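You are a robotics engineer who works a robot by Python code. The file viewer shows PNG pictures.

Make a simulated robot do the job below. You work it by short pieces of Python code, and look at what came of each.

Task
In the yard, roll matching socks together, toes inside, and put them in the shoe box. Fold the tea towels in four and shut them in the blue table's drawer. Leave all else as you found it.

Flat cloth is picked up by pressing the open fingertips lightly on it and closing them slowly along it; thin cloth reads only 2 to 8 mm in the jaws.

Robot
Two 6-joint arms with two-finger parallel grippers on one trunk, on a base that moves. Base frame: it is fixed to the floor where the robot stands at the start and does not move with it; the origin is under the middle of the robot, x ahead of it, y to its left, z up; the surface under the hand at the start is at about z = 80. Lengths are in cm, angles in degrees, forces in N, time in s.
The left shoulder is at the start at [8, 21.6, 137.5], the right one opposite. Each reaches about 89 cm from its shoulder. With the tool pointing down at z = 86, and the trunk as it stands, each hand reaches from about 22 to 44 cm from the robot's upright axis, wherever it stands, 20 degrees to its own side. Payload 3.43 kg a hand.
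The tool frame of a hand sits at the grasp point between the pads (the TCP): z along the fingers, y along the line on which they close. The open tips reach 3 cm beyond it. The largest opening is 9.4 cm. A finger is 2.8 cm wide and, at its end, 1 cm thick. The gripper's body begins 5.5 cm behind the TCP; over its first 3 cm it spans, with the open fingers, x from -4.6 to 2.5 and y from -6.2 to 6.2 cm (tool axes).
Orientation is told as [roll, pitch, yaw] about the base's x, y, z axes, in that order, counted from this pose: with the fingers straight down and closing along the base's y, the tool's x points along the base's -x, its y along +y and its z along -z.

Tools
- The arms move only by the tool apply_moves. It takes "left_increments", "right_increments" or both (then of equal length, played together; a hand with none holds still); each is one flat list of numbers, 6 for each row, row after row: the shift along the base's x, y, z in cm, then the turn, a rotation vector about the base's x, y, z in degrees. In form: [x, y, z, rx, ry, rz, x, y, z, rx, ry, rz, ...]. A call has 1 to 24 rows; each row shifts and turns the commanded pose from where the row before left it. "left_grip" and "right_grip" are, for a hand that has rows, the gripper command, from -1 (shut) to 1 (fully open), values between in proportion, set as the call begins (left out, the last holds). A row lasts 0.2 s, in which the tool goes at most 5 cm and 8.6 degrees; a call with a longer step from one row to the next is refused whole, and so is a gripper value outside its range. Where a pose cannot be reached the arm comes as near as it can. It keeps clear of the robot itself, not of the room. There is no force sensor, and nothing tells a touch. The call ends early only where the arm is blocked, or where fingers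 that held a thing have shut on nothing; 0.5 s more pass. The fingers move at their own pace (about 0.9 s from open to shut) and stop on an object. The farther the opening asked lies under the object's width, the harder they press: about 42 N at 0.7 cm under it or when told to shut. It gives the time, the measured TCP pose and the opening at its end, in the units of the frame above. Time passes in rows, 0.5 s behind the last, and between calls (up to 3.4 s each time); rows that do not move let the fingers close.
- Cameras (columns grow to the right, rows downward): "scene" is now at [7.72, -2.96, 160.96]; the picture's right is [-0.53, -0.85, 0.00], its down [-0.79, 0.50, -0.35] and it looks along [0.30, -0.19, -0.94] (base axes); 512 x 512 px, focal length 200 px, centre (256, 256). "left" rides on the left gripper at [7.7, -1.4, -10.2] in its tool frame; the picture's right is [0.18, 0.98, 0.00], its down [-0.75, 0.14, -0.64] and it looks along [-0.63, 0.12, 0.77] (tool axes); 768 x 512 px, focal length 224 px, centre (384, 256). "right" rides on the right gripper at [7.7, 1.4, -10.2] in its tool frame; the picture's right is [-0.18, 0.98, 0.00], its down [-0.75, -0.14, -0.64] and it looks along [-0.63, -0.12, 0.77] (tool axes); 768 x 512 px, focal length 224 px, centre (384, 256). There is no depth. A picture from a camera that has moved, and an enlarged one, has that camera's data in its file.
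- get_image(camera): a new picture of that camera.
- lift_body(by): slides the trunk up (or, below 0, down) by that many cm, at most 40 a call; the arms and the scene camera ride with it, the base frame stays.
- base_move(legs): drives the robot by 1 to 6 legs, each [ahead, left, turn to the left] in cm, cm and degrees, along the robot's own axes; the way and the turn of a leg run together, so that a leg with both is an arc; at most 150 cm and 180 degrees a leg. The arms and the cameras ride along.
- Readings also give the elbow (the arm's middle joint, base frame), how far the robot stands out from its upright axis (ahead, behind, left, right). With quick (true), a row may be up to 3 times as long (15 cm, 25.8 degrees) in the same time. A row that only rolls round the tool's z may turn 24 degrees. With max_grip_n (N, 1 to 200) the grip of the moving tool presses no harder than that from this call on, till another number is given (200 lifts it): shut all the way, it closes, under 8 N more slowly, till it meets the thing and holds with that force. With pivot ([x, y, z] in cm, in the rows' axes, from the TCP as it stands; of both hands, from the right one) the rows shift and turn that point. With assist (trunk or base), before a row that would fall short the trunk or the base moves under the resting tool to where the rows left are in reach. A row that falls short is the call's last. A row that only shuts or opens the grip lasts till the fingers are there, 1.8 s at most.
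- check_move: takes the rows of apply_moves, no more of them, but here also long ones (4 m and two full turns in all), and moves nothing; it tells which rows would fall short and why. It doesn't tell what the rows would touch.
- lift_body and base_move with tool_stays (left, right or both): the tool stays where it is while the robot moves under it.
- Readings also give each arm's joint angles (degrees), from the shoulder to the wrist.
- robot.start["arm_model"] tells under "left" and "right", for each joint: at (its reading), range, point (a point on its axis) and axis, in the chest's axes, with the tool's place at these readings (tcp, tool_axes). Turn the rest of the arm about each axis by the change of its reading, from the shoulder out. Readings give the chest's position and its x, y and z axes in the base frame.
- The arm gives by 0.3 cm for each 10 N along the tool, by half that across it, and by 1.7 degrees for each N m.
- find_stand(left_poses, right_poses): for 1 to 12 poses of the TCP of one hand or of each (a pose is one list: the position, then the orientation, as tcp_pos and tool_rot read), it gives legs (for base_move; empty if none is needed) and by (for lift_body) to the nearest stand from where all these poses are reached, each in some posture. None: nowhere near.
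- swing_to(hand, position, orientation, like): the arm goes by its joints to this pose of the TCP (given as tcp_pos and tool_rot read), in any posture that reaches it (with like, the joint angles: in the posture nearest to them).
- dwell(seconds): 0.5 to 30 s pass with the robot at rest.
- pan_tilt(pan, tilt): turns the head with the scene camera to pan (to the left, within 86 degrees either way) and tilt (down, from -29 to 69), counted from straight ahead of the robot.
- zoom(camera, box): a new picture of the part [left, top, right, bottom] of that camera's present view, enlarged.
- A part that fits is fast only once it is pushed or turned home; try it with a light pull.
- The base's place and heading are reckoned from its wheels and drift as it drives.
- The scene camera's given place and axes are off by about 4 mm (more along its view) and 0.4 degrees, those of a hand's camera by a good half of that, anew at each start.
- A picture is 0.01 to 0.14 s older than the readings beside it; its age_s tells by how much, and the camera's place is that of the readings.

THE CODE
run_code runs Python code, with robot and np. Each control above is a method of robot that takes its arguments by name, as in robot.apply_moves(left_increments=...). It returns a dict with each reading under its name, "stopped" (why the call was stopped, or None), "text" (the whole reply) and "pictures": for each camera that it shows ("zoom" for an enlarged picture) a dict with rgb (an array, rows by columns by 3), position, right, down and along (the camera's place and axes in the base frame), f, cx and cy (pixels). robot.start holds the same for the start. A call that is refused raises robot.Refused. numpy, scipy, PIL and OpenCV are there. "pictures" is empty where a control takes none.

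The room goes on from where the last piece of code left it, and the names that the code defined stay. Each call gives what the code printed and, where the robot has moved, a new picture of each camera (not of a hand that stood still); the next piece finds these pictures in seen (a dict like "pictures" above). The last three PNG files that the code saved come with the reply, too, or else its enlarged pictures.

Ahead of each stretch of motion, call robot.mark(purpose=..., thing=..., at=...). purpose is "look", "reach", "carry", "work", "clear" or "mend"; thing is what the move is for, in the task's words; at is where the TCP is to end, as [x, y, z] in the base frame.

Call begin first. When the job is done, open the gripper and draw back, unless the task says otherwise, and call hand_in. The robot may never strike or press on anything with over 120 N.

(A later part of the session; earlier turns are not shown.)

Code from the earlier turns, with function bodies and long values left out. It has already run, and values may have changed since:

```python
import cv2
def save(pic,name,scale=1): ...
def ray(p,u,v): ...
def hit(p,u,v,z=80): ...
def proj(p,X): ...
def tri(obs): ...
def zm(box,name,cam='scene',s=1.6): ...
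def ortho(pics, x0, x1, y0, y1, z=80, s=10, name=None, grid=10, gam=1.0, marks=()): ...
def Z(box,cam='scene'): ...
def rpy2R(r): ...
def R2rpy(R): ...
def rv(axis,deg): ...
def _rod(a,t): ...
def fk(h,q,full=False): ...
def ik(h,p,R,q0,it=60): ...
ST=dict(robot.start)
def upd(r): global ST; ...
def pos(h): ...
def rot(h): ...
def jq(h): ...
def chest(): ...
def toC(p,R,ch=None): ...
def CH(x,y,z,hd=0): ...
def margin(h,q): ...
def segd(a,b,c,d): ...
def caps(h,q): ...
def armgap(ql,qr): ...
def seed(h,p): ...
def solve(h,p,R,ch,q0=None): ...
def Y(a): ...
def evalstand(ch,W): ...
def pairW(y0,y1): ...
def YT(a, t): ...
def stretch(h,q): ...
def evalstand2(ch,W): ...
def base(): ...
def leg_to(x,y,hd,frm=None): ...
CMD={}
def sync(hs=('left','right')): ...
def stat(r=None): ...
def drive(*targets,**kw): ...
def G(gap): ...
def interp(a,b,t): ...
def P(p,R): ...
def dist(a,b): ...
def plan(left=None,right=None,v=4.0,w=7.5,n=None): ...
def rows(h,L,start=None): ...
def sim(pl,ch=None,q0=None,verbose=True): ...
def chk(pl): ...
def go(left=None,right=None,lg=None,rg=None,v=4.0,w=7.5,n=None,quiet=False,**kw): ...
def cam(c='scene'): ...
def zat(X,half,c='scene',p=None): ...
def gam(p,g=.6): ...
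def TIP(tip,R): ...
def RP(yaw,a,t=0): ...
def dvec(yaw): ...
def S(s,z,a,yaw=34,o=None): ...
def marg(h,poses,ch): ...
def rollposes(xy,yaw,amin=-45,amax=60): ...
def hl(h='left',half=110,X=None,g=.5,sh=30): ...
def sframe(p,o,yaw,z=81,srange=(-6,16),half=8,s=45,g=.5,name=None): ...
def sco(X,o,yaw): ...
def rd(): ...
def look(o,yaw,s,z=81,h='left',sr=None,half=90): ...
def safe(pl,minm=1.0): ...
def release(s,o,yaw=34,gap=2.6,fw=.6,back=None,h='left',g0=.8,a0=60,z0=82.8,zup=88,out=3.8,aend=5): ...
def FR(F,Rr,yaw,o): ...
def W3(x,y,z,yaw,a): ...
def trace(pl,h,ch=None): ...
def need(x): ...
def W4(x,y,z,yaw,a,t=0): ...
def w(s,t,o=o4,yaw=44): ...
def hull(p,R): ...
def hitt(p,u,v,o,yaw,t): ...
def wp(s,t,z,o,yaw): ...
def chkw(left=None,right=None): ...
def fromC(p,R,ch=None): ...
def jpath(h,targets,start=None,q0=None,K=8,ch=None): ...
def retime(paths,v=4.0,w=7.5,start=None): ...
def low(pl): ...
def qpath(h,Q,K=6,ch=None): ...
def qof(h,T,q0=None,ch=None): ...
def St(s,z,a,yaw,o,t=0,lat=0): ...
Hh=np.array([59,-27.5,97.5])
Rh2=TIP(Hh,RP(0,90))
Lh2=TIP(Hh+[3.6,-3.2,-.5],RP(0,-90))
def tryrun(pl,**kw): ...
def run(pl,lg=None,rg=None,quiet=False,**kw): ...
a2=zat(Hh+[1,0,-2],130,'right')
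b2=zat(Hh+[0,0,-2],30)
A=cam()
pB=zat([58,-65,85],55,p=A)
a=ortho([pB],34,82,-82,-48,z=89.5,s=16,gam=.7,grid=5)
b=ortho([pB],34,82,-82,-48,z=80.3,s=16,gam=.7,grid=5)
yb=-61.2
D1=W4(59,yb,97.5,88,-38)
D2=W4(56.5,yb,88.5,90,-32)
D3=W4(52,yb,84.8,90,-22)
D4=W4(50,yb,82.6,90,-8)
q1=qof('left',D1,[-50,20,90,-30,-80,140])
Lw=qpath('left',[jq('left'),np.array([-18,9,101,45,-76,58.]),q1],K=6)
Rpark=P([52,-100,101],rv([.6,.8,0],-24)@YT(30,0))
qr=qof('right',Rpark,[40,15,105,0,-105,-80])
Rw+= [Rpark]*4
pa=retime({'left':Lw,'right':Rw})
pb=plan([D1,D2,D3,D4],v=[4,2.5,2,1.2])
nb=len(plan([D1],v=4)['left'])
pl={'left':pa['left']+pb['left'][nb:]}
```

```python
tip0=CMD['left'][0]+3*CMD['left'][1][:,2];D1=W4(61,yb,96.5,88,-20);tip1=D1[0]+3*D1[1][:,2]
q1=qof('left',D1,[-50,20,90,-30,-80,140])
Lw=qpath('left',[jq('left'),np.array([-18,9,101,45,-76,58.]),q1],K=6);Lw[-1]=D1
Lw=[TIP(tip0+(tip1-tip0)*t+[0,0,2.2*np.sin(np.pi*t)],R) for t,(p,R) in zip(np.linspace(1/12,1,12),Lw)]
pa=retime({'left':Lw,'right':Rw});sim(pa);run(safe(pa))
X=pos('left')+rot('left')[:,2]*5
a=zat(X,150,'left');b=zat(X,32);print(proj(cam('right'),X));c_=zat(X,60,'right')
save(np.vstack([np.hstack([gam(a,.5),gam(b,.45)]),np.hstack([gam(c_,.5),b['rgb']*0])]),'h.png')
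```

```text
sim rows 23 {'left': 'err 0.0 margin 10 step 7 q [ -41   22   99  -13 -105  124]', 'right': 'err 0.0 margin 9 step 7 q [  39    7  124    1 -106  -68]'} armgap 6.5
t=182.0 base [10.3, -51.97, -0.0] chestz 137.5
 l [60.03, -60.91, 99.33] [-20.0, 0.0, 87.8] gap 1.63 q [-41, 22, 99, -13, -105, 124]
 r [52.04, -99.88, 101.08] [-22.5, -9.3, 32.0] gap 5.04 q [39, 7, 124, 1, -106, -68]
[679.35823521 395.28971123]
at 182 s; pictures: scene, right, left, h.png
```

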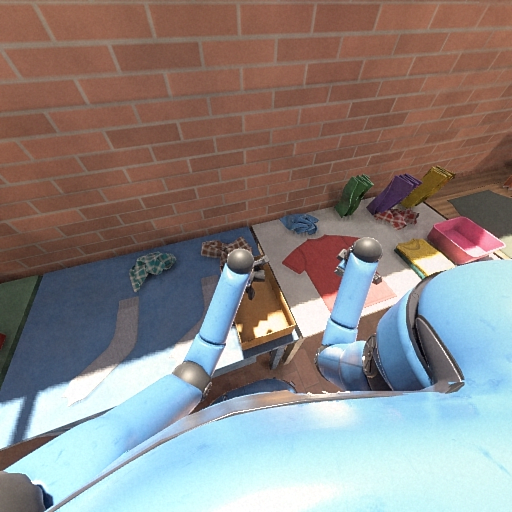

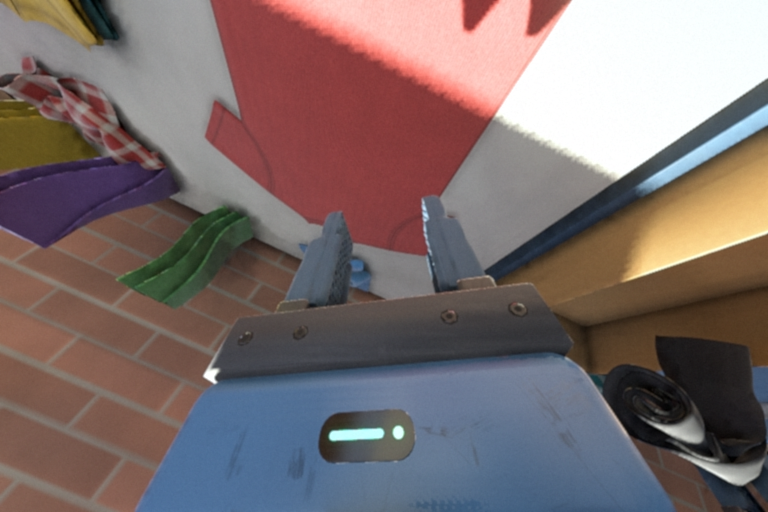

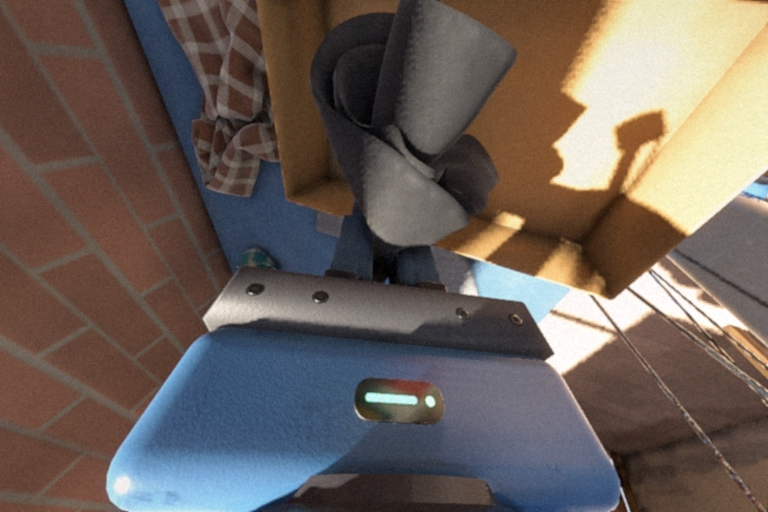

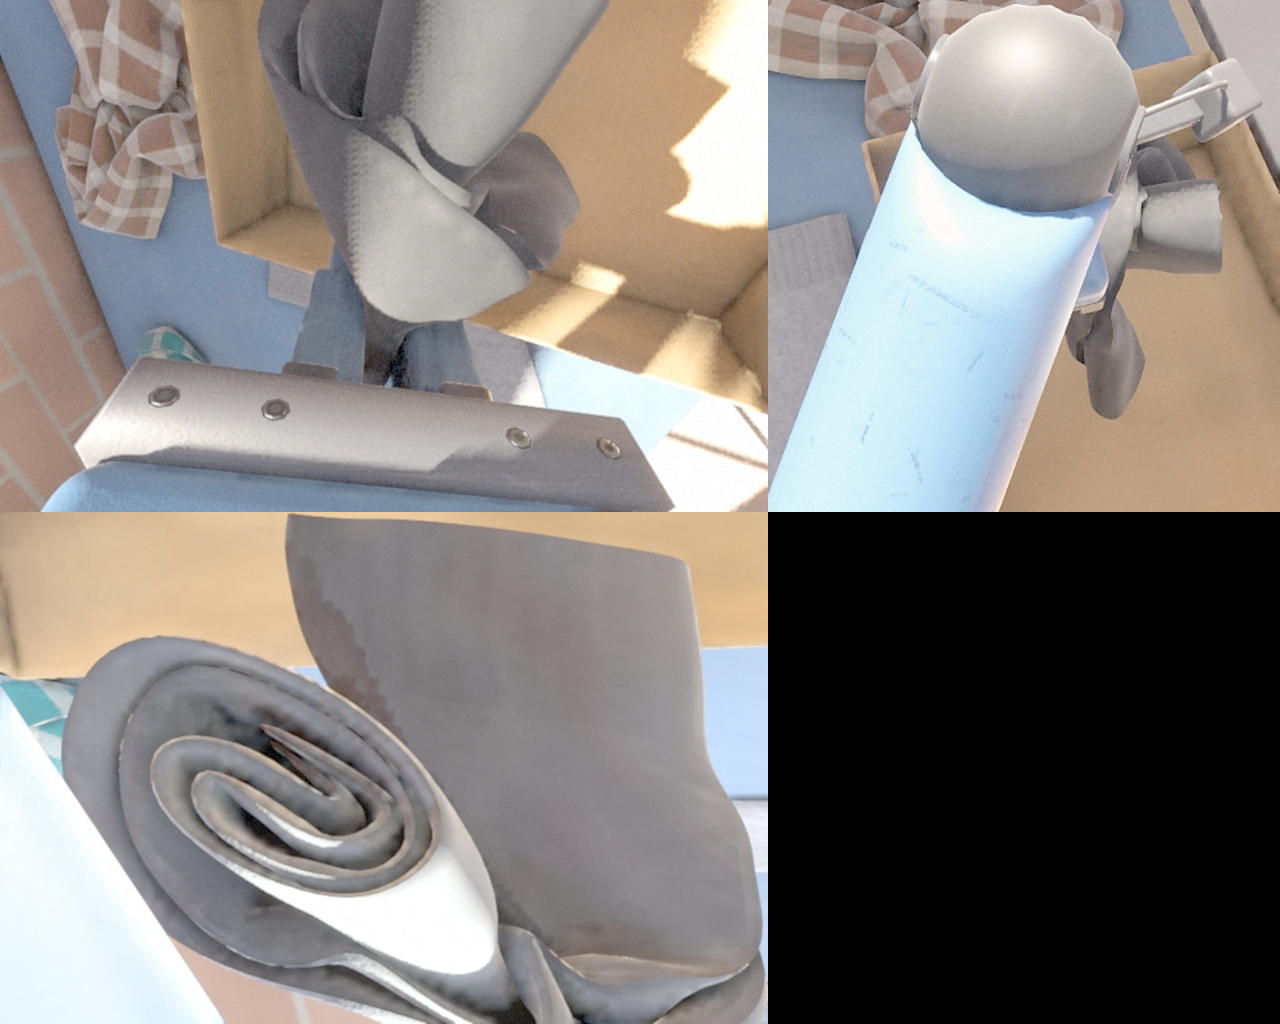

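```python
def upright(p,X,half_cm=12,W=700,g=.5):
    """re-project a picture to a level pinhole view aimed at X"""
    c=np.array(p['position']);f=np.array(X,float)-c;D=np.linalg.norm(f);f/=D
    r=np.cross(f,[0,0,1.]);r/=np.linalg.norm(r);dn=np.cross(f,r);F=W/2*D/half_cm
    u,v=np.meshgrid(np.arange(W)-W/2+.5,np.arange(W)-W/2+.5);d=f+u[...,None]*r/F+v[...,None]*dn/F
    w_=d@p['along'];uu=p['cx']+p['f']*(d@p['right'])/w_;vv=p['cy']+p['f']*(d@p['down'])/w_
    uu[w_<=0]=-9
    im=cv2.remap(gam(p,g),(uu-.5).astype(np.float32),(vv-.5).astype(np.float32),cv2.INTER_CUBIC)
    return dict(rgb=im,position=c,right=r,down=dn,along=f,f=F,cx=W/2,cy=W/2)
def view(X,c,half_cm=12,W=700,g=.5):
    p=cam(c);X=np.array(X,float);f=X-p['position'];D=np.linalg.norm(f);f/=D
    r=np.cross(f,[0,0,1.]);r/=np.linalg.norm(r);dn=np.cross(f,r)
    Q=[X+a*half_cm*r+b*half_cm*dn for a in(-1,1) for b in(-1,1)]
    H,W_=p['rgb'].shape[:2]
    if all((q-p['position'])@p['along']>.5 for q in Q):
        uv=np.array([proj(p,q) for q in Q]);lo=np.clip(uv.min(0),0,[W_,H]);hi=np.clip(uv.max(0),0,[W_,H])
        if (hi-lo).min()>4:
            hh=min(H/2,max((hi-lo)[1]/2,(hi-lo)[0]/2*H/W_,8));m=(lo+hi)/2;hw=hh*W_/H
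            m=np.clip(m,[hw,hh],[W_-hw,H-hh]);p=Z([m[0]-hw,m[1]-hh,m[0]+hw,m[1]+hh],c)
    return upright(p,X,half_cm,W,g)
X=np.array([59,-64,93.])
V1=view(X,'right',10);V2=view(X,'left',10)
save(np.hstack([V1['rgb'],V2['rgb']]),'h.png');print(V1['along'],V2['along'])
```

```text
[ 0.4019269   0.84149088 -0.36103722] [ 0.0789147   0.26677881 -0.96052149]
at 182 s; pictures: h.png
```

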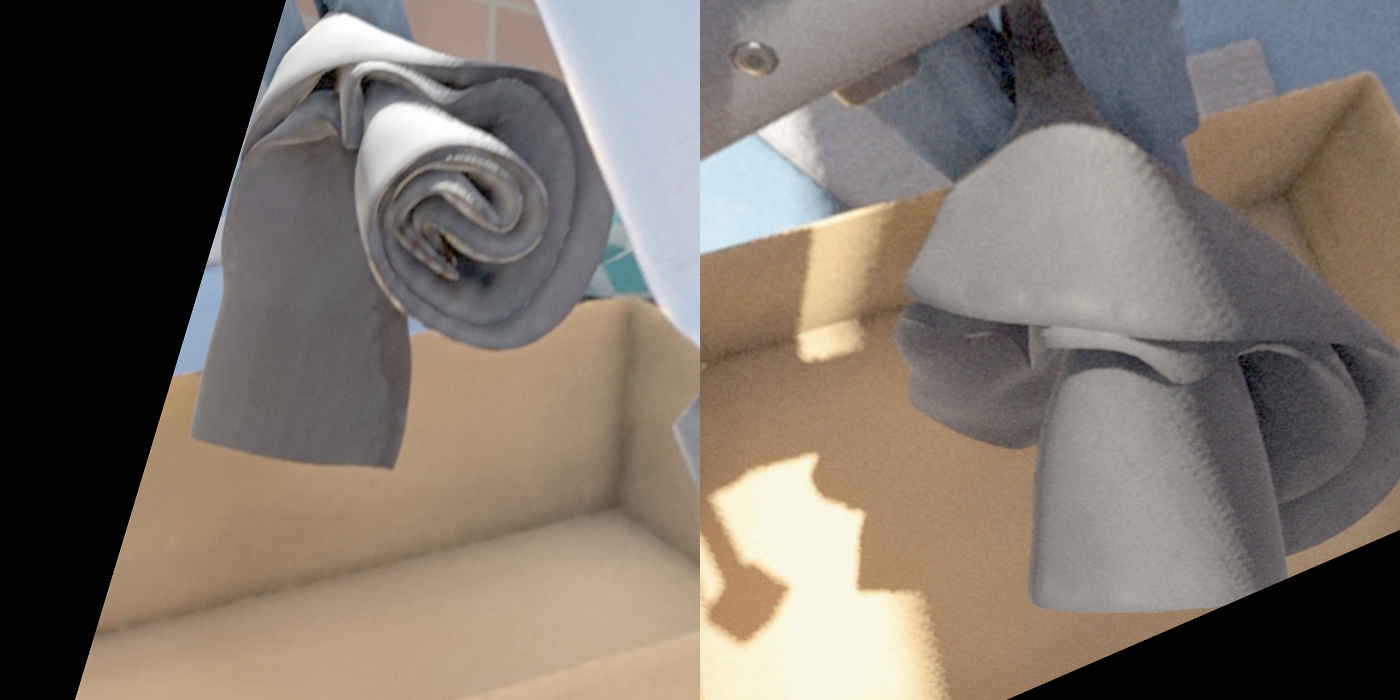

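```python
def hity(p,u,v,y):
    d=ray(p,u,v);o=p['position'];return (o+d*(y-o[1])/d[1]).round(1)
print(hity(V1,193,436,-63.5),hity(V1,394,468,-60),hity(V1,480,345,-68))
Wd=[W4(60.5,-65,91.5,100,-24),W4(56.5,-63.7,88,101,-26),W4(52.5,-62.3,85,98,-20),W4(50.3,-61.6,83.2,94,-8)]
pl=plan(Wd,v=[2.5,1.8,1.8,1.3]);sim(pl)
def boxclear(L):
    m=9
    for x in L:
        H=hull(*x);H=H[H[:,2]<90.2]
        if len(H): m=min(m,(H[:,0]-40.4).min(),(75-H[:,0]).min(),(-55-H[:,1]).min(),(H[:,1]+75.3).min())
    return round(m,1)
print('box clearance',boxclear(pl['left']))
robot.mark(purpose='carry',thing='dark socks',at=list(pl['left'][-1][0]))
if boxclear(pl['left'])>.5:
    run(safe(pl));X=pos('left')+rot('left')[:,2]*4
    a=zat(X,190,'left');b=zat(X,30)
    save(np.hstack([gam(a,.5),gam(b,.45)]),'h.png')
```

```text
[ 54.4 -63.5  91. ] [ 62.5 -60.   86.8] [ 60.9 -68.   94.2]
sim rows 12 {'left': 'err 0.0 margin 13 step 7 q [-48  12  92  -6 -98 141]'} armgap 13.7
box clearance 9
t=184.9 base [10.31, -51.97, -0.0] chestz 137.5
 l [49.95, -61.41, 86.16] [-8.0, 0.2, 94.0] gap 1.58 q [-48, 11, 92, -6, -98, 140]
 r [52.09, -99.87, 101.04] [-22.4, -9.3, 32.0] gap 5.04 q [39, 7, 124, 1, -106, -68]
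at 185 s; pictures: scene, left, h.png
```

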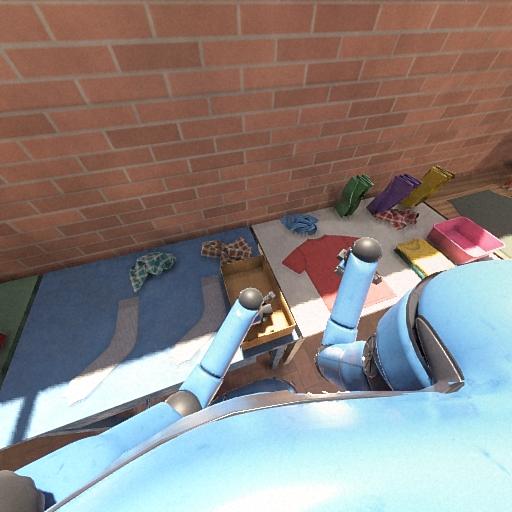

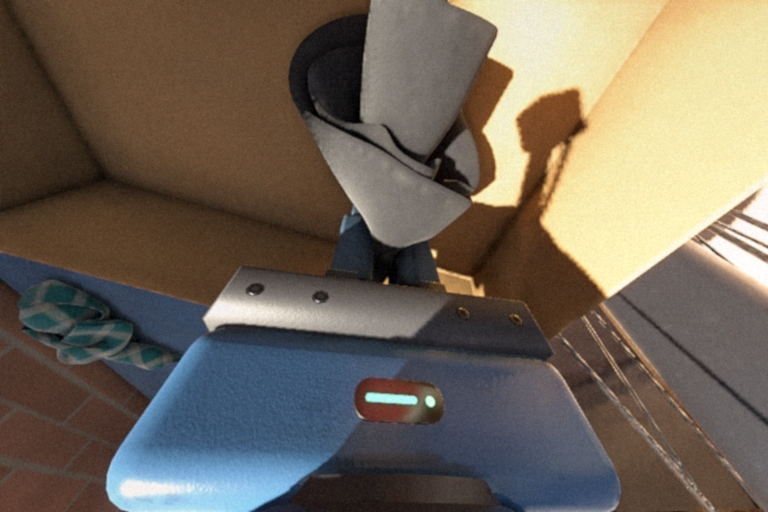

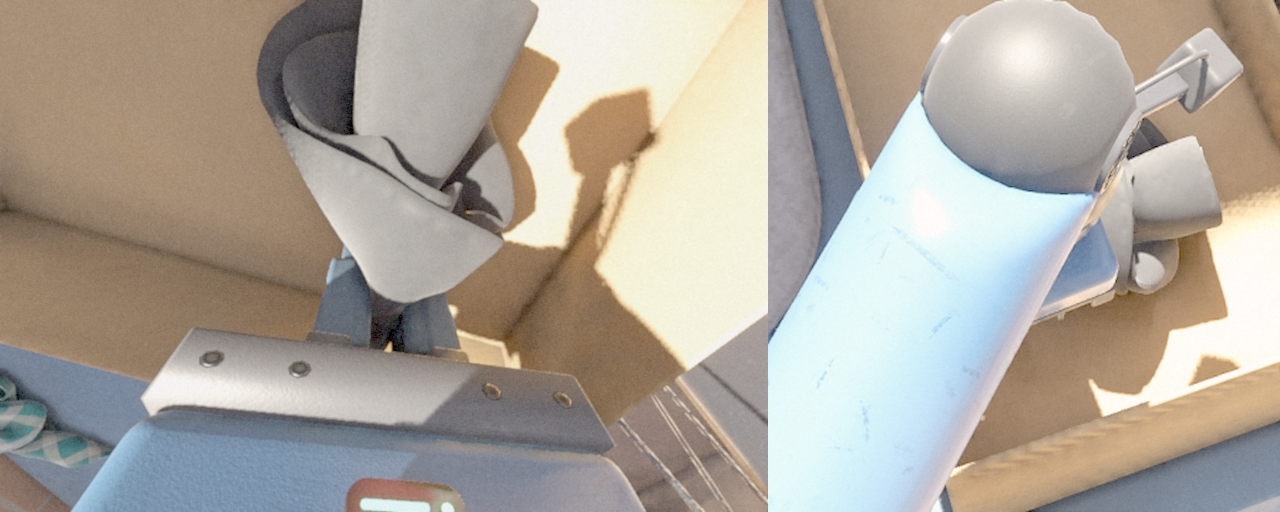

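```python
go([W4(50.2,-61.6,82.2,94,-2)],v=.6,quiet=True)
robot.mark(purpose='clear',thing='dark socks',at=[52,-56,98])
tryrun(plan([W4(50.4,-61.6,82.2,94,0)],n=[3]),lg=7.5,max_grip_n=200,quiet=True)
run(safe(plan([W4(50.6,-61,88,92,0),W4(53,-57,94,80,-10,4)],v=[2,3])))
X=np.array([51,-65,82.5]);pS=zat(X,22);V=view(X,'left',9,W=600)
save(np.hstack([cv2.resize(gam(pS,.5),(600,600)),V['rgb']]),'h.png')
```

```text
sim rows 6 {'left': 'err 0.3 margin 0 step 6 q [ -43   14  108  -10 -115  118]'} armgap 17.8
check: every row is in reach
t=189.6 base [10.3, -51.97, -0.0] chestz 137.5
 l [52.51, -57.0, 96.72] [-10.4, -3.7, 80.7] gap 7.5 q [-42, 13, 109, -10, -115, 118]
 r [52.07, -99.87, 101.04] [-22.4, -9.3, 32.0] gap 5.04 q [39, 7, 124, 1, -106, -68]
at 190 s; pictures: scene, left, h.png
```

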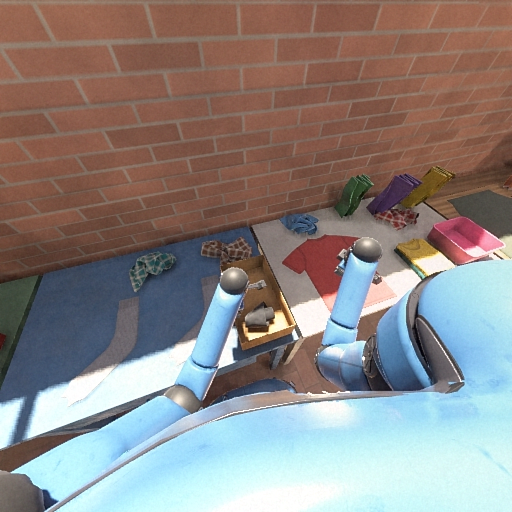

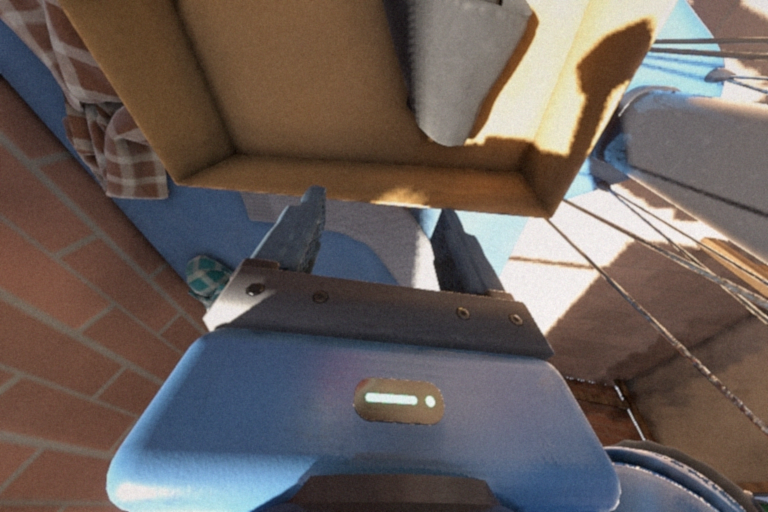

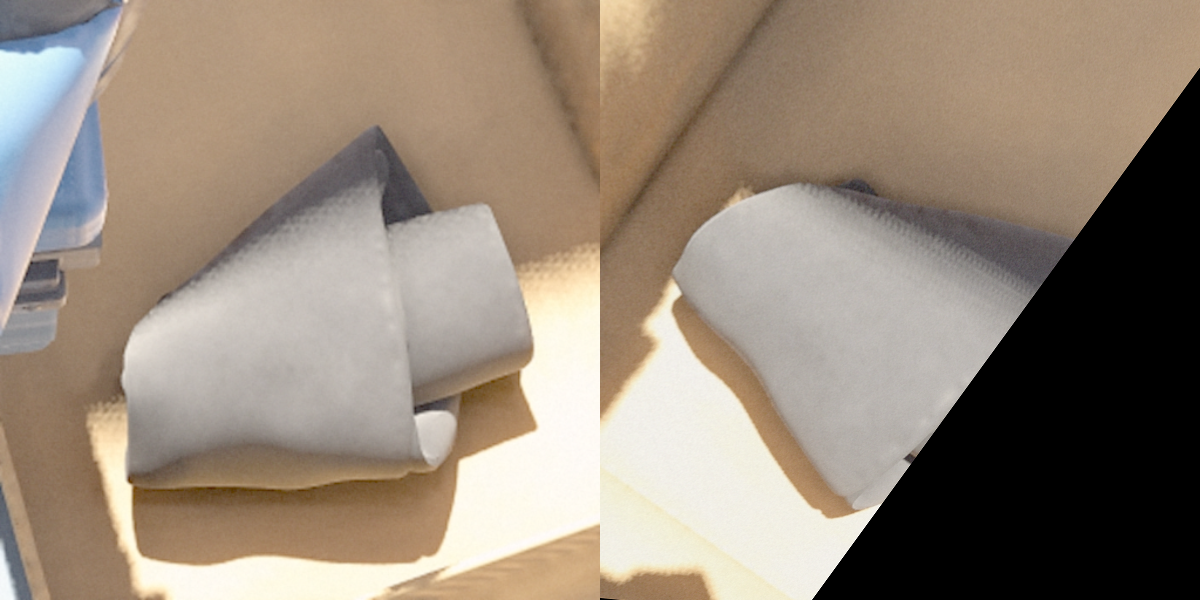

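```python
A=cam();pS=zat([51,-65,82],26,p=A)
ortho([pS],40,62,-77,-53,z=83.5,s=26,gam=.6,grid=2,name='o1.png')
def pairW2(y0,y1,dx=0):
    W=[]
    for y,z,k in((y0,83,0),(y0+5,95,1),(y1-5,95,1),(y1,83.5,0)):
        W.append(([48+dx,y+11.5,z],rv([0,1,0],-12*k)@YT(34,0),[70+dx,y,z],rv([0,1,0],-6*k)@YT(90,5+4*k)))
    return W
for nm,(y0,y1) in dict(DB=(-49,-13),BD=(-13,-49)).items():
    res=[]
    for hd in(10,20,30):
        for by in range(-46,-25,3):
            e=evalstand2(CH(13,by,137.5,hd),pairW2(y0,y1))
            if e: res.append((min(e[0],2*e[1]),hd,by,e))
    print(nm,sorted(res)[::-1][:5])
```

```text
DB [(3.5, 20, -37, (3.5, 5.4, 36)), (3.3, 10, -28, (3.3, 2.1, 46)), (3.1, 30, -43, (3.1, 7.1, 34)), (2.9, 10, -31, (2.9, 3.7, 36)), (2.7, 20, -34, (2.7, 4.0, 48))]
BD [(0.5, 30, -43, (0.5, 2.6, 32)), (0.4, 20, -37, (1.2, 0.2, 34)), (0.0, 30, -40, (0.0, 0.3, 46)), (-4.0, 20, -34, (0.7, -2.0, 46)), (-4.6, 10, -31, (2.6, -2.3, 34))]
at 190 s; pictures: o1.png
```

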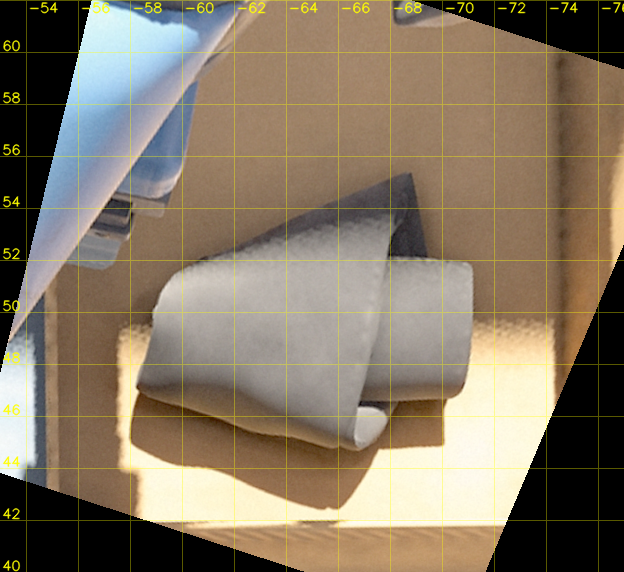

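```python
robot.mark(purpose='reach',thing='grey sock',at=[72,-49,83.2])
drive((13,-36,20))
A=cam();ortho([A,zat([58,-25,80],85,p=A)],34,84,-60,15,z=80.25,s=14,name='o1.png',gam=.8,grid=5)
ortho([seen['left']],34,84,-60,15,z=80.25,s=12,name='o2.png',gam=.8,grid=5);
```

```text
t=191.6 base [12.99, -35.98, 20.1] chestz 137.5
 l [54.37, -26.31, 96.74] [-10.3, -3.8, 100.8] gap 7.5 q [-42, 14, 108, -10, -115, 118]
 r [68.64, -66.72, 101.13] [-22.5, -9.2, 52.1] gap 5.04 q [39, 7, 124, 1, -106, -68]
at 192 s; pictures: scene, right, left, o1.png, o2.png
```

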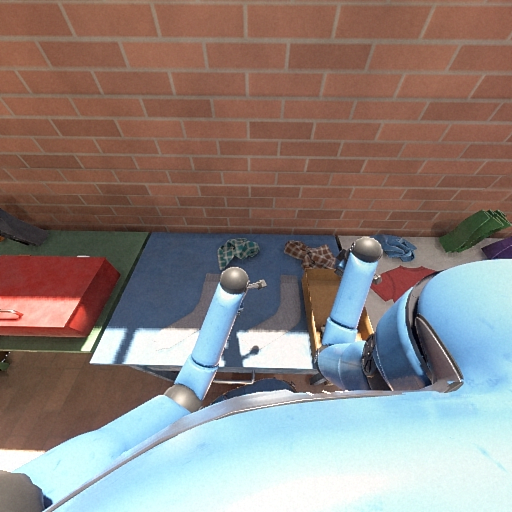

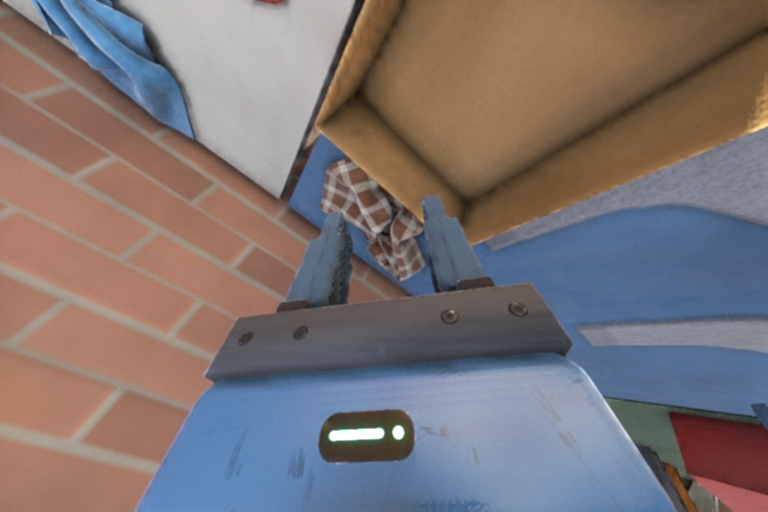

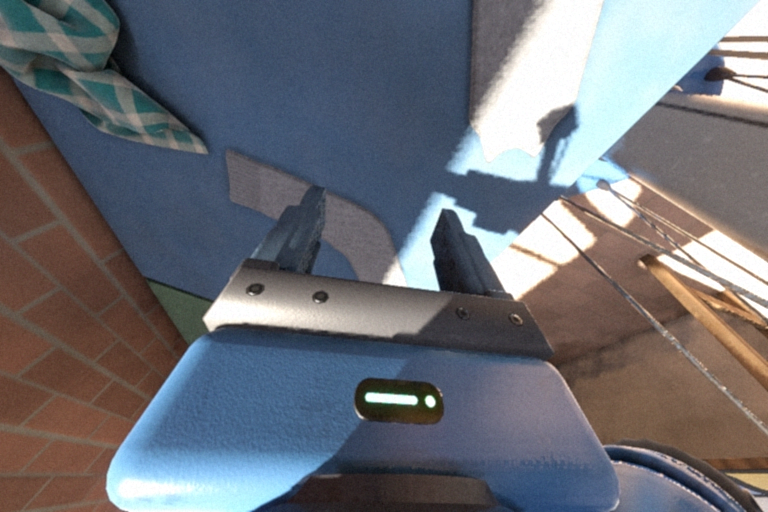

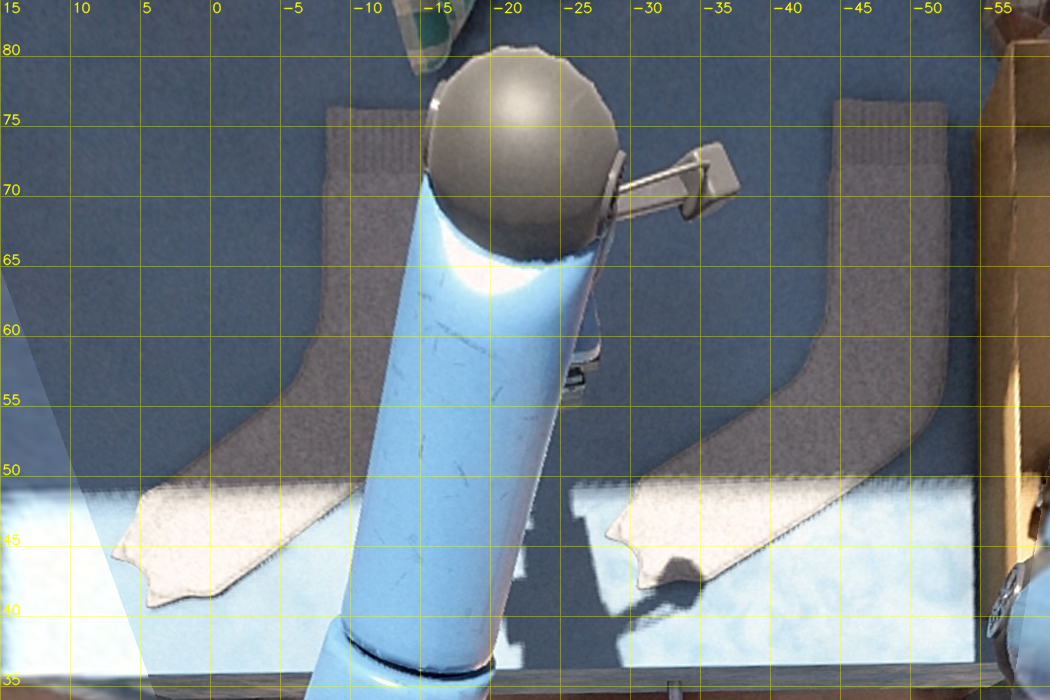

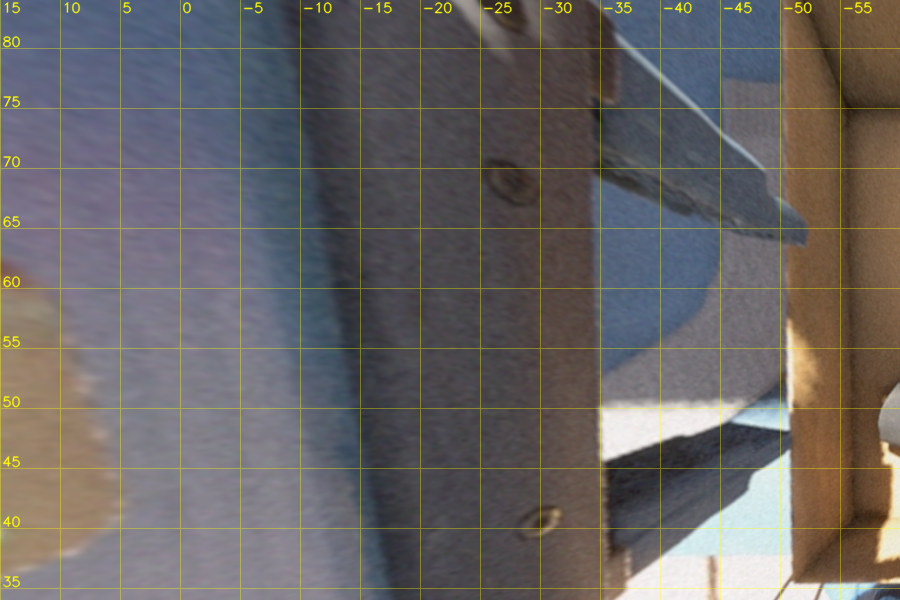

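```python
ps=cam('scene');pl_=cam('left');pr_=cam('right')
save(ps,'s.png',2) if True else None
save(gam(pl_),'l.png');save(gam(pr_),'r.png')
print({k:v for k,v in ST.items() if k not in('text','pictures')})
```

```text
{'stopped': None, 'time': 191.6, 'left_tcp_pos': [54.37, -26.31, 96.74], 'left_tool_rot': [-10.3, -3.8, 100.8], 'left_finger_gap': 7.5, 'left_joint angles': [-42.4, 13.6, 0.0, 108.5, -9.8, -115.2, 118.1], 'left_elbow': [24.3, -17.6, 103.2], 'right_tcp_pos': [68.64, -66.72, 101.13], 'right_tool_rot': [-22.5, -9.2, 52.1], 'right_finger_gap': 5.04, 'right_joint angles': [38.8, 6.7, 0.0, 123.8, 0.9, -106.3, -68.5], 'right_elbow': [35.4, -56.0, 102.0], 'trunk travel left (down, up)': [-70.7, 13.3], 'robot x, y, heading': [12.99, -35.98, 20.1], 'stands out': [48.0, 41.0, 35.0, 52.0], 'chest position': [13.01, -35.74, 137.53], 'chest axes': [[0.9391, 0.3435, -0.0005], [-0.3435, 0.9391, -0.0019], [-0.0002, 0.002, 1.0]], 'head pan, tilt': [-18.0, 52.0], 'arm_model': {'left': {'at': [-35.25, 18.35, 0.0, 89.66, 0.01, -107.93, 35.3], 'range': [[-107.0, 107.0], [-66.0, 124.0], [0.0, 0.0], [2.0, 147.0], [-164.0, 164.0], [-115.0, 115.0], [-172.0, 172.0]], 'point': [[7.97, 21.58, 10.21], [7.97, 21.58, 0.02], [10.77, 19.6, -10.3], [20.17, 12.96, -33.21], [28.99, 6.72, -33.59], [45.76, -5.13, -26.91], [45.77, -5.14, -33.91]], 'axis': [[-0.0002, 0.0001, 1.0], [-0.5772, -0.8166, 0.0], [0.0, 0.0, 0.0], [-0.5772, -0.8166, 0.0], [-0.7765, 0.5489, -0.3094], [-0.5773, -0.8166, 0.0002], [-0.0012, 0.0011, 1.0]], 'slides': [False, False, False, False, False, False, False], 'tcp': [45.79, -5.15, -47.41], 'tool_axes': [[-1.0, -0.0007, -0.0012], [-0.0007, 1.0, -0.0011], [0.0012, -0.0011, -1.0]]}, 'right': {'at': [28.85, 9.57, 0.0, 104.42, 0.0, -114.01, -28.85], 'range': [[-107.0, 107.0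], [-66.0, 124.0], [0.0, 0.0], [2.0, 147.0], [-164.0, 164.0], [-115.0, 115.0], [-172.0, 172.0]], 'point': [[7.97, -21.55, 10.21], [7.97, -21.55, 0.02], [9.56, -22.42, -10.7], [16.45, -26.22, -35.1], [25.9, -31.43, -34.35], [43.18, -40.95, -25.56], [43.18, -40.95, -32.56]], 'axis': [[0.0002, -0.0001, -1.0], [-0.4825, -0.8759, 0.0], [0.0, 0.0, 0.0], [-0.4825, -0.8759, 0.0], [0.8002, -0.4408, 0.4067], [-0.4825, -0.8759, 0.0], [-0.0002, 0.0001, -1.0]], 'slides': [False, False, False, False, False, False, False], 'tcp': [43.18, -40.94, -46.06], 'tool_axes': [[-1.0, 0.0, 0.0002], [0.0, 1.0, 0.0001], [-0.0002, 0.0001, -1.0]]}}, "left joints allow a turn about the tool's z of": [290.0, -50.0], "right joints allow a turn about the tool's z of": [240.0, -100.0], 'taken': '', 'stopped in row 1 (right hand)': 'the held thing left the tool; the commanded pose is now the measured one'}
at 192 s; pictures: s.png, l.png, r.png
```

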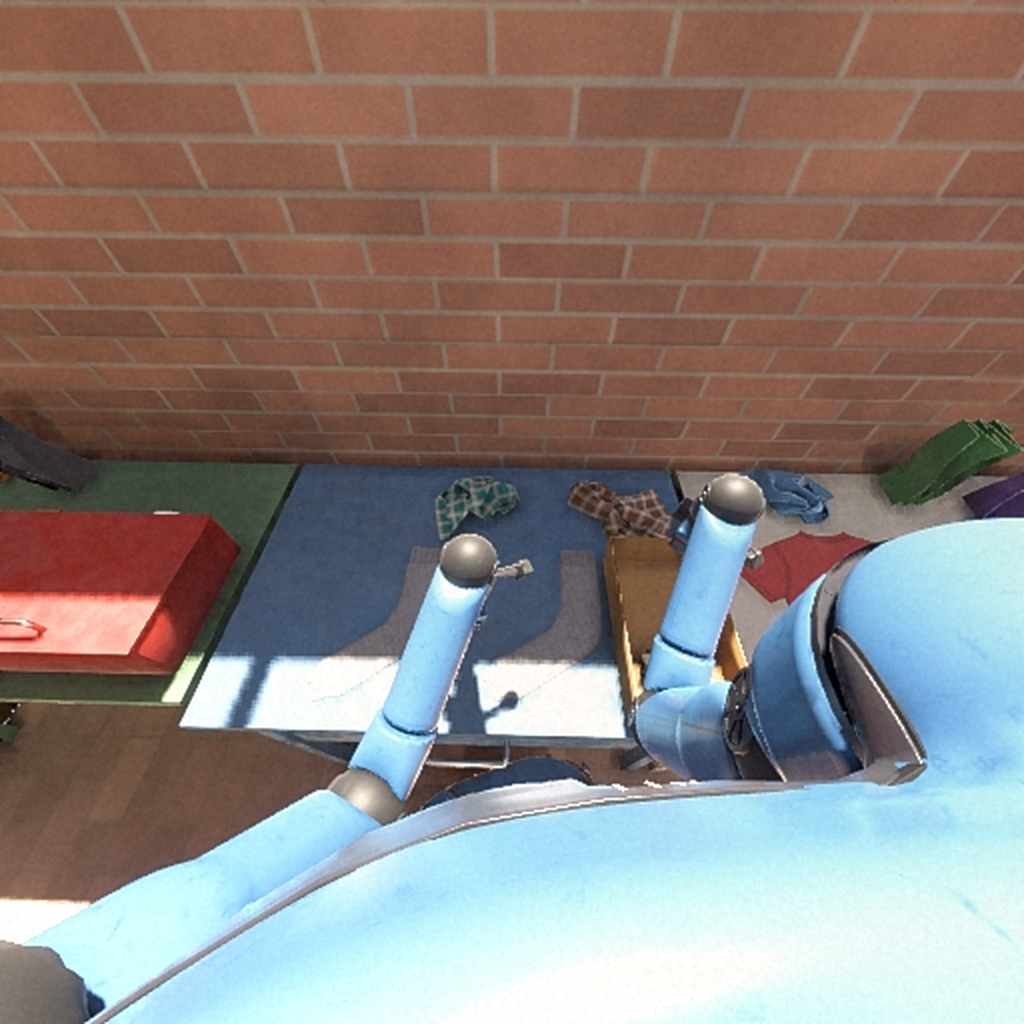

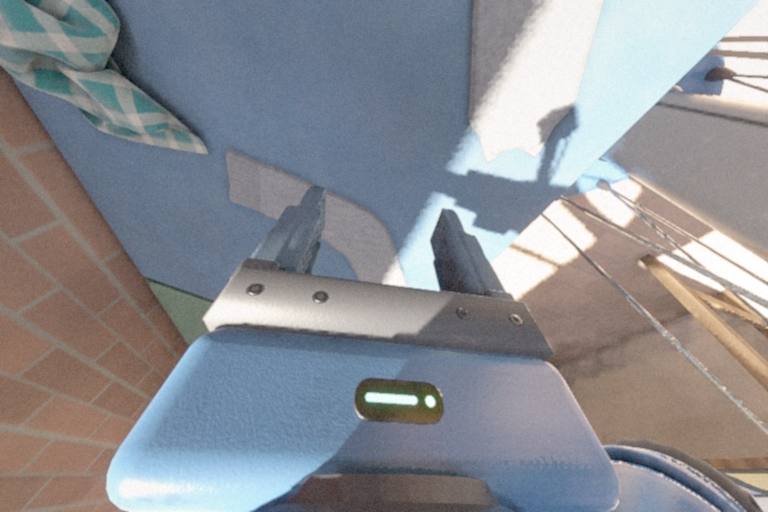

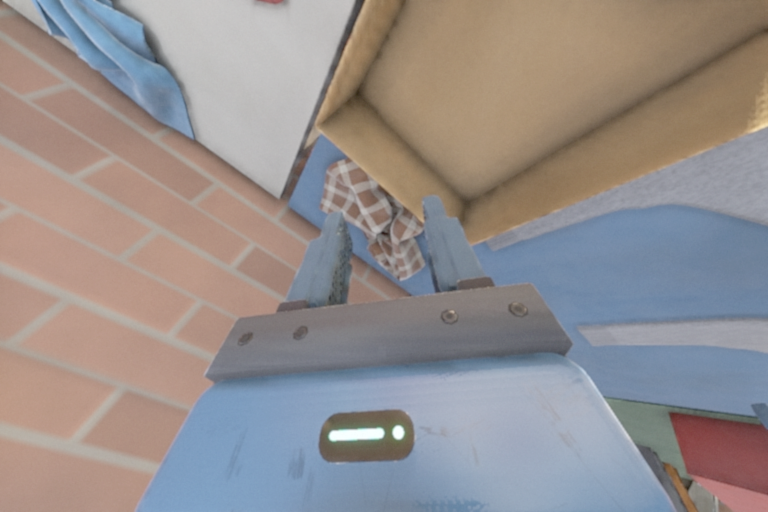

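```python
p1=zat([60,-40,80],70);p2=zat([60,-5,80],70)
ortho([p2,p1],34,105,-80,30,z=80.25,s=10,name='o.png',gam=.9)
o_=ortho([pl_],34,85,-60,-10,z=80.25,s=16,name='o2.png',gam=1.5)
```

```text
at 192 s; pictures: o.png, o2.png
```

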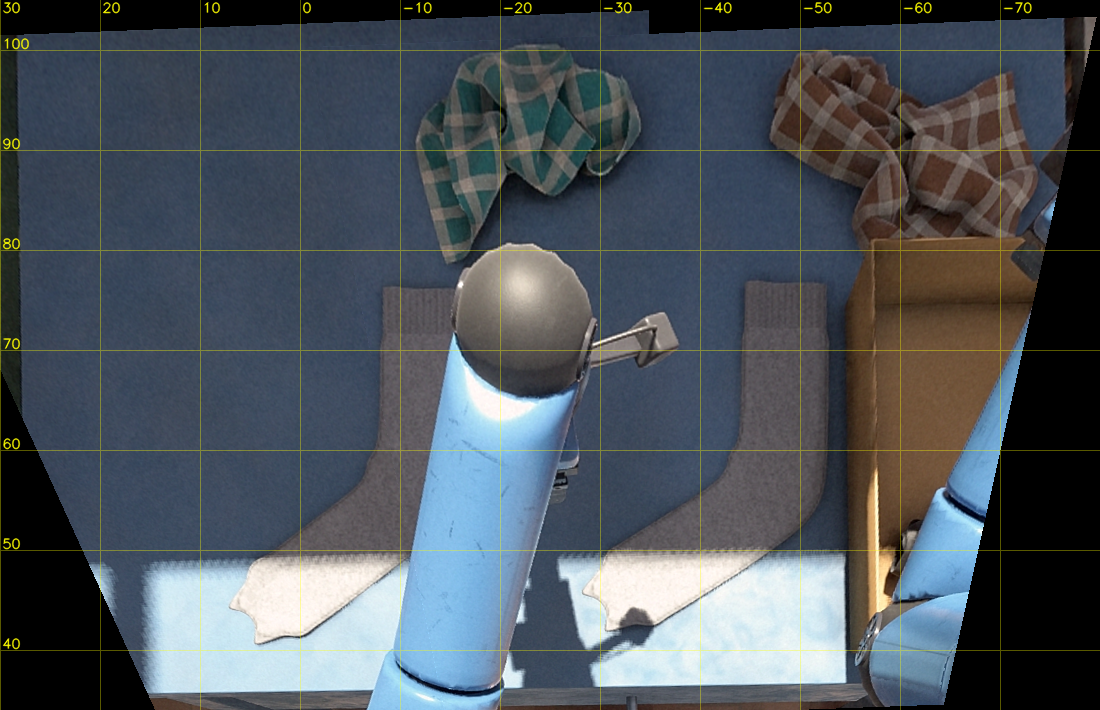

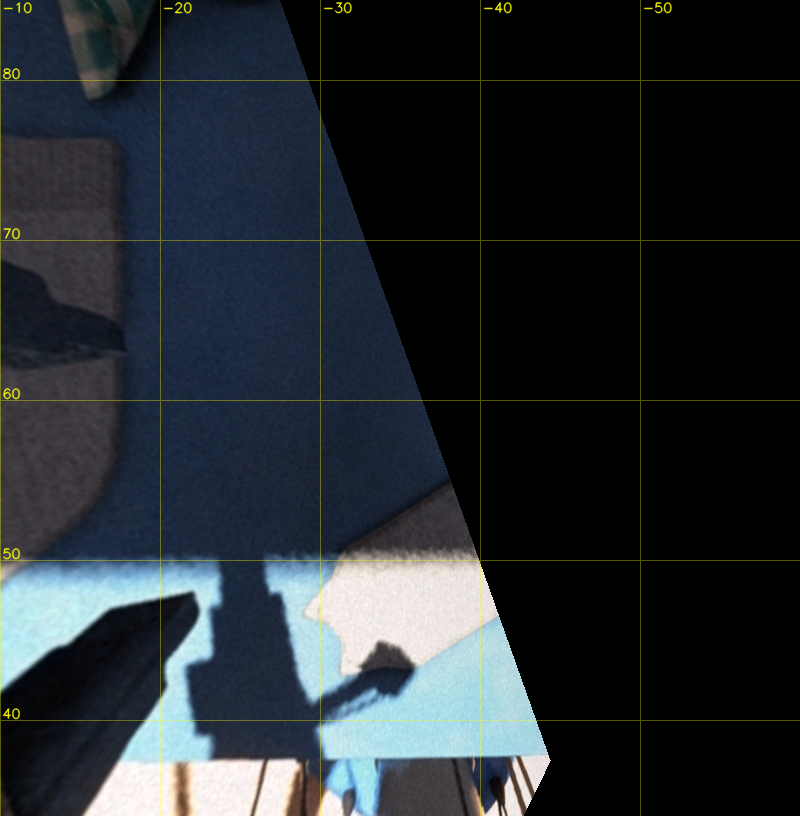

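```python
fd=dvec(34)
tipD=np.array([44.4,-29.9,0])
LD=tipD+fd*5.6+[0,0,83.17]; RD=np.array([71.7,-49.0,83.17])
RL=YT(34,0);RR=YT(90,5)
print(LD,RD)
pl=plan(left=[(LD+[0,0,6.5],RL)],right=[(RD+[0,-2,14],YT(80,8)),][:1])
A=[(RD+[-1,-1.5,15],YT(82,8)),(RD+[0,0,6.5],RR)]
B_=[(LD+[2,2.5,10.5],YT(55,0)),(LD+[0,0,6.5],RL)]
pl=retime({'left':B_,'right':A})
sim(pl);chk(pl)
for p,R in pl['right']:
    Hh=hull(p,R);m=(Hh[:,1]<-54)&(Hh[:,0]<76)
    print((p+3*R[:,2]).round(1),Hh[m,2].min().round(1) if m.any() else None)
Hh=hull(RD,RR);m=(Hh[:,1]<-54)&(Hh[:,0]<76);print(Hh[m,2].min())
```

```text
[ 47.53148026 -34.54261041  83.17      ] [ 71.7  -49.    83.17]
sim rows 10 {'left': 'err 1.1 margin 0 step 5 q [ -52   10  101    0 -111   66]', 'right': 'err 3.5 margin 0 step 5 q [  17   14   94    5 -108  -85]'} armgap 5.5
check: left hand would fall short: row 4, 7 (row 4: joint 5 at its end (1 is at the shoulder); short by 1.1 cm and 7.0 degrees; another posture of the arm reaches the last pose; with assist the robot looks for a place from which the rows are in reach)
right hand would fall short: row 4, 5, 6, 7 (row 4: joint 5 at its end (1 is at the shoulder); short by 1.2 cm and 3.0 degrees; another posture of the arm reaches the last pose; with assist the robot looks for a place from which the rows are in reach)
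[ 70.  -64.6  97.9] 103.4
[ 70.1 -62.1  97.4] 103.5
[ 70.3 -59.6  96.9] 103.5
[ 70.4 -57.1  96.5] 103.5
[ 70.5 -54.7  96. ] 103.4
[ 70.7 -52.3  95.6] 103.4
[ 70.8 -50.   94.9] 105.9
[ 71.1 -49.6  92.2] 103.4
[ 71.4 -49.2  89.4] 100.8
[ 71.7 -48.7  86.7] 98.3
91.76229220439501
at 192 s; pictures: scene
```

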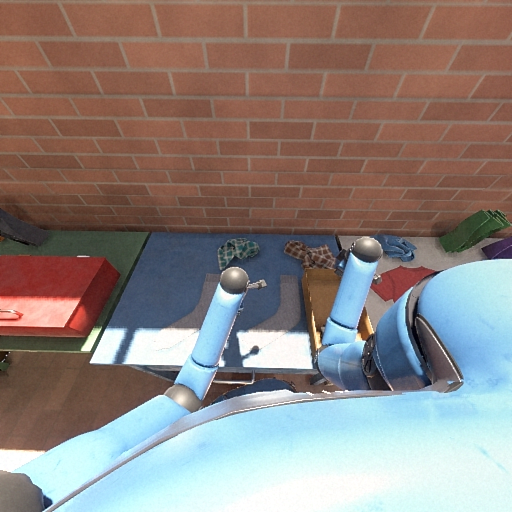

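```python
Lp,_=jpath('left',[(LD+[0,0,6.0],RL)],K=16)
Rp,_=jpath('right',[(RD+[0,-1.5,11.5],YT(84,7)),(RD+[0,0,6.0],RR)],K=8)
pl=retime({'left':Lp,'right':Rp})
sim(pl);chk(pl)
for p,R in pl['right']: print((p+3*R[:,2]).round(1))
```

```text
unreached right [ 71.7 -50.5  94.7] err 0.6 [  20.   16.  101.    8. -115.  -80.]
sim rows 10 {'left': 'err 0.0 margin 0 step 6 q [ -52    9  100    0 -110   66]', 'right': 'err 0.0 margin 0 step 4 q [  17   14   94    5 -107  -85]'} armgap 5.6
check: every row is in reach
[ 70.9 -64.1  96.9]
[ 71.8 -61.   95.5]
[ 72.3 -57.8  94.2]
[ 72.5 -54.7  93.1]
[ 72.2 -51.6  92.1]
[ 72.1 -50.   91.2]
[ 72.1 -49.6  89.9]
[ 72.  -49.3  88.7]
[ 71.9 -49.   87.4]
[ 71.7 -48.7  86.2]
at 192 s; pictures: scene
```

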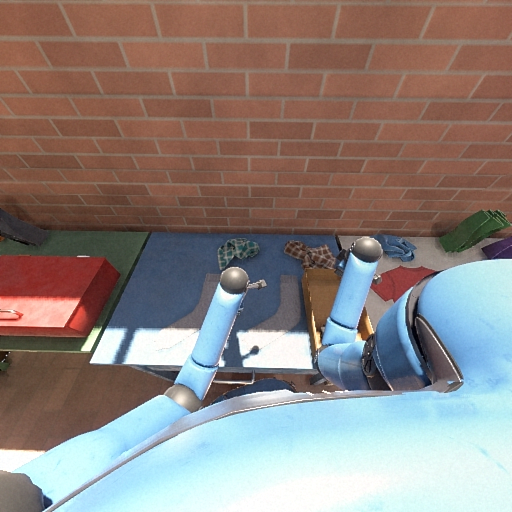

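```python
robot.mark(purpose='reach',thing='grey sock',at=LD.tolist())
run(pl,lg=6,rg=6)
pL=cam('left');pR=cam('right')
a=ortho([pL],36,62,-52,-24,z=80.25,s=22,grid=2,gam=1.2)
b=ortho([pR],58,84,-60,-36,z=80.25,s=22,grid=2,gam=.7)
save(np.hstack([a,b]),'o.png')
```

```text
t=194.5 base [12.99, -36.01, 20.1] chestz 137.5
 l [47.59, -34.63, 89.27] [0.2, 0.0, 33.9] gap 6.01 q [-52, 10, 100, 0, -110, 66]
 r [71.65, -49.13, 89.12] [0.2, -5.3, 89.9] gap 6.05 q [17, 14, 94, 6, -108, -85]
at 195 s; pictures: scene, right, left, o.png
```

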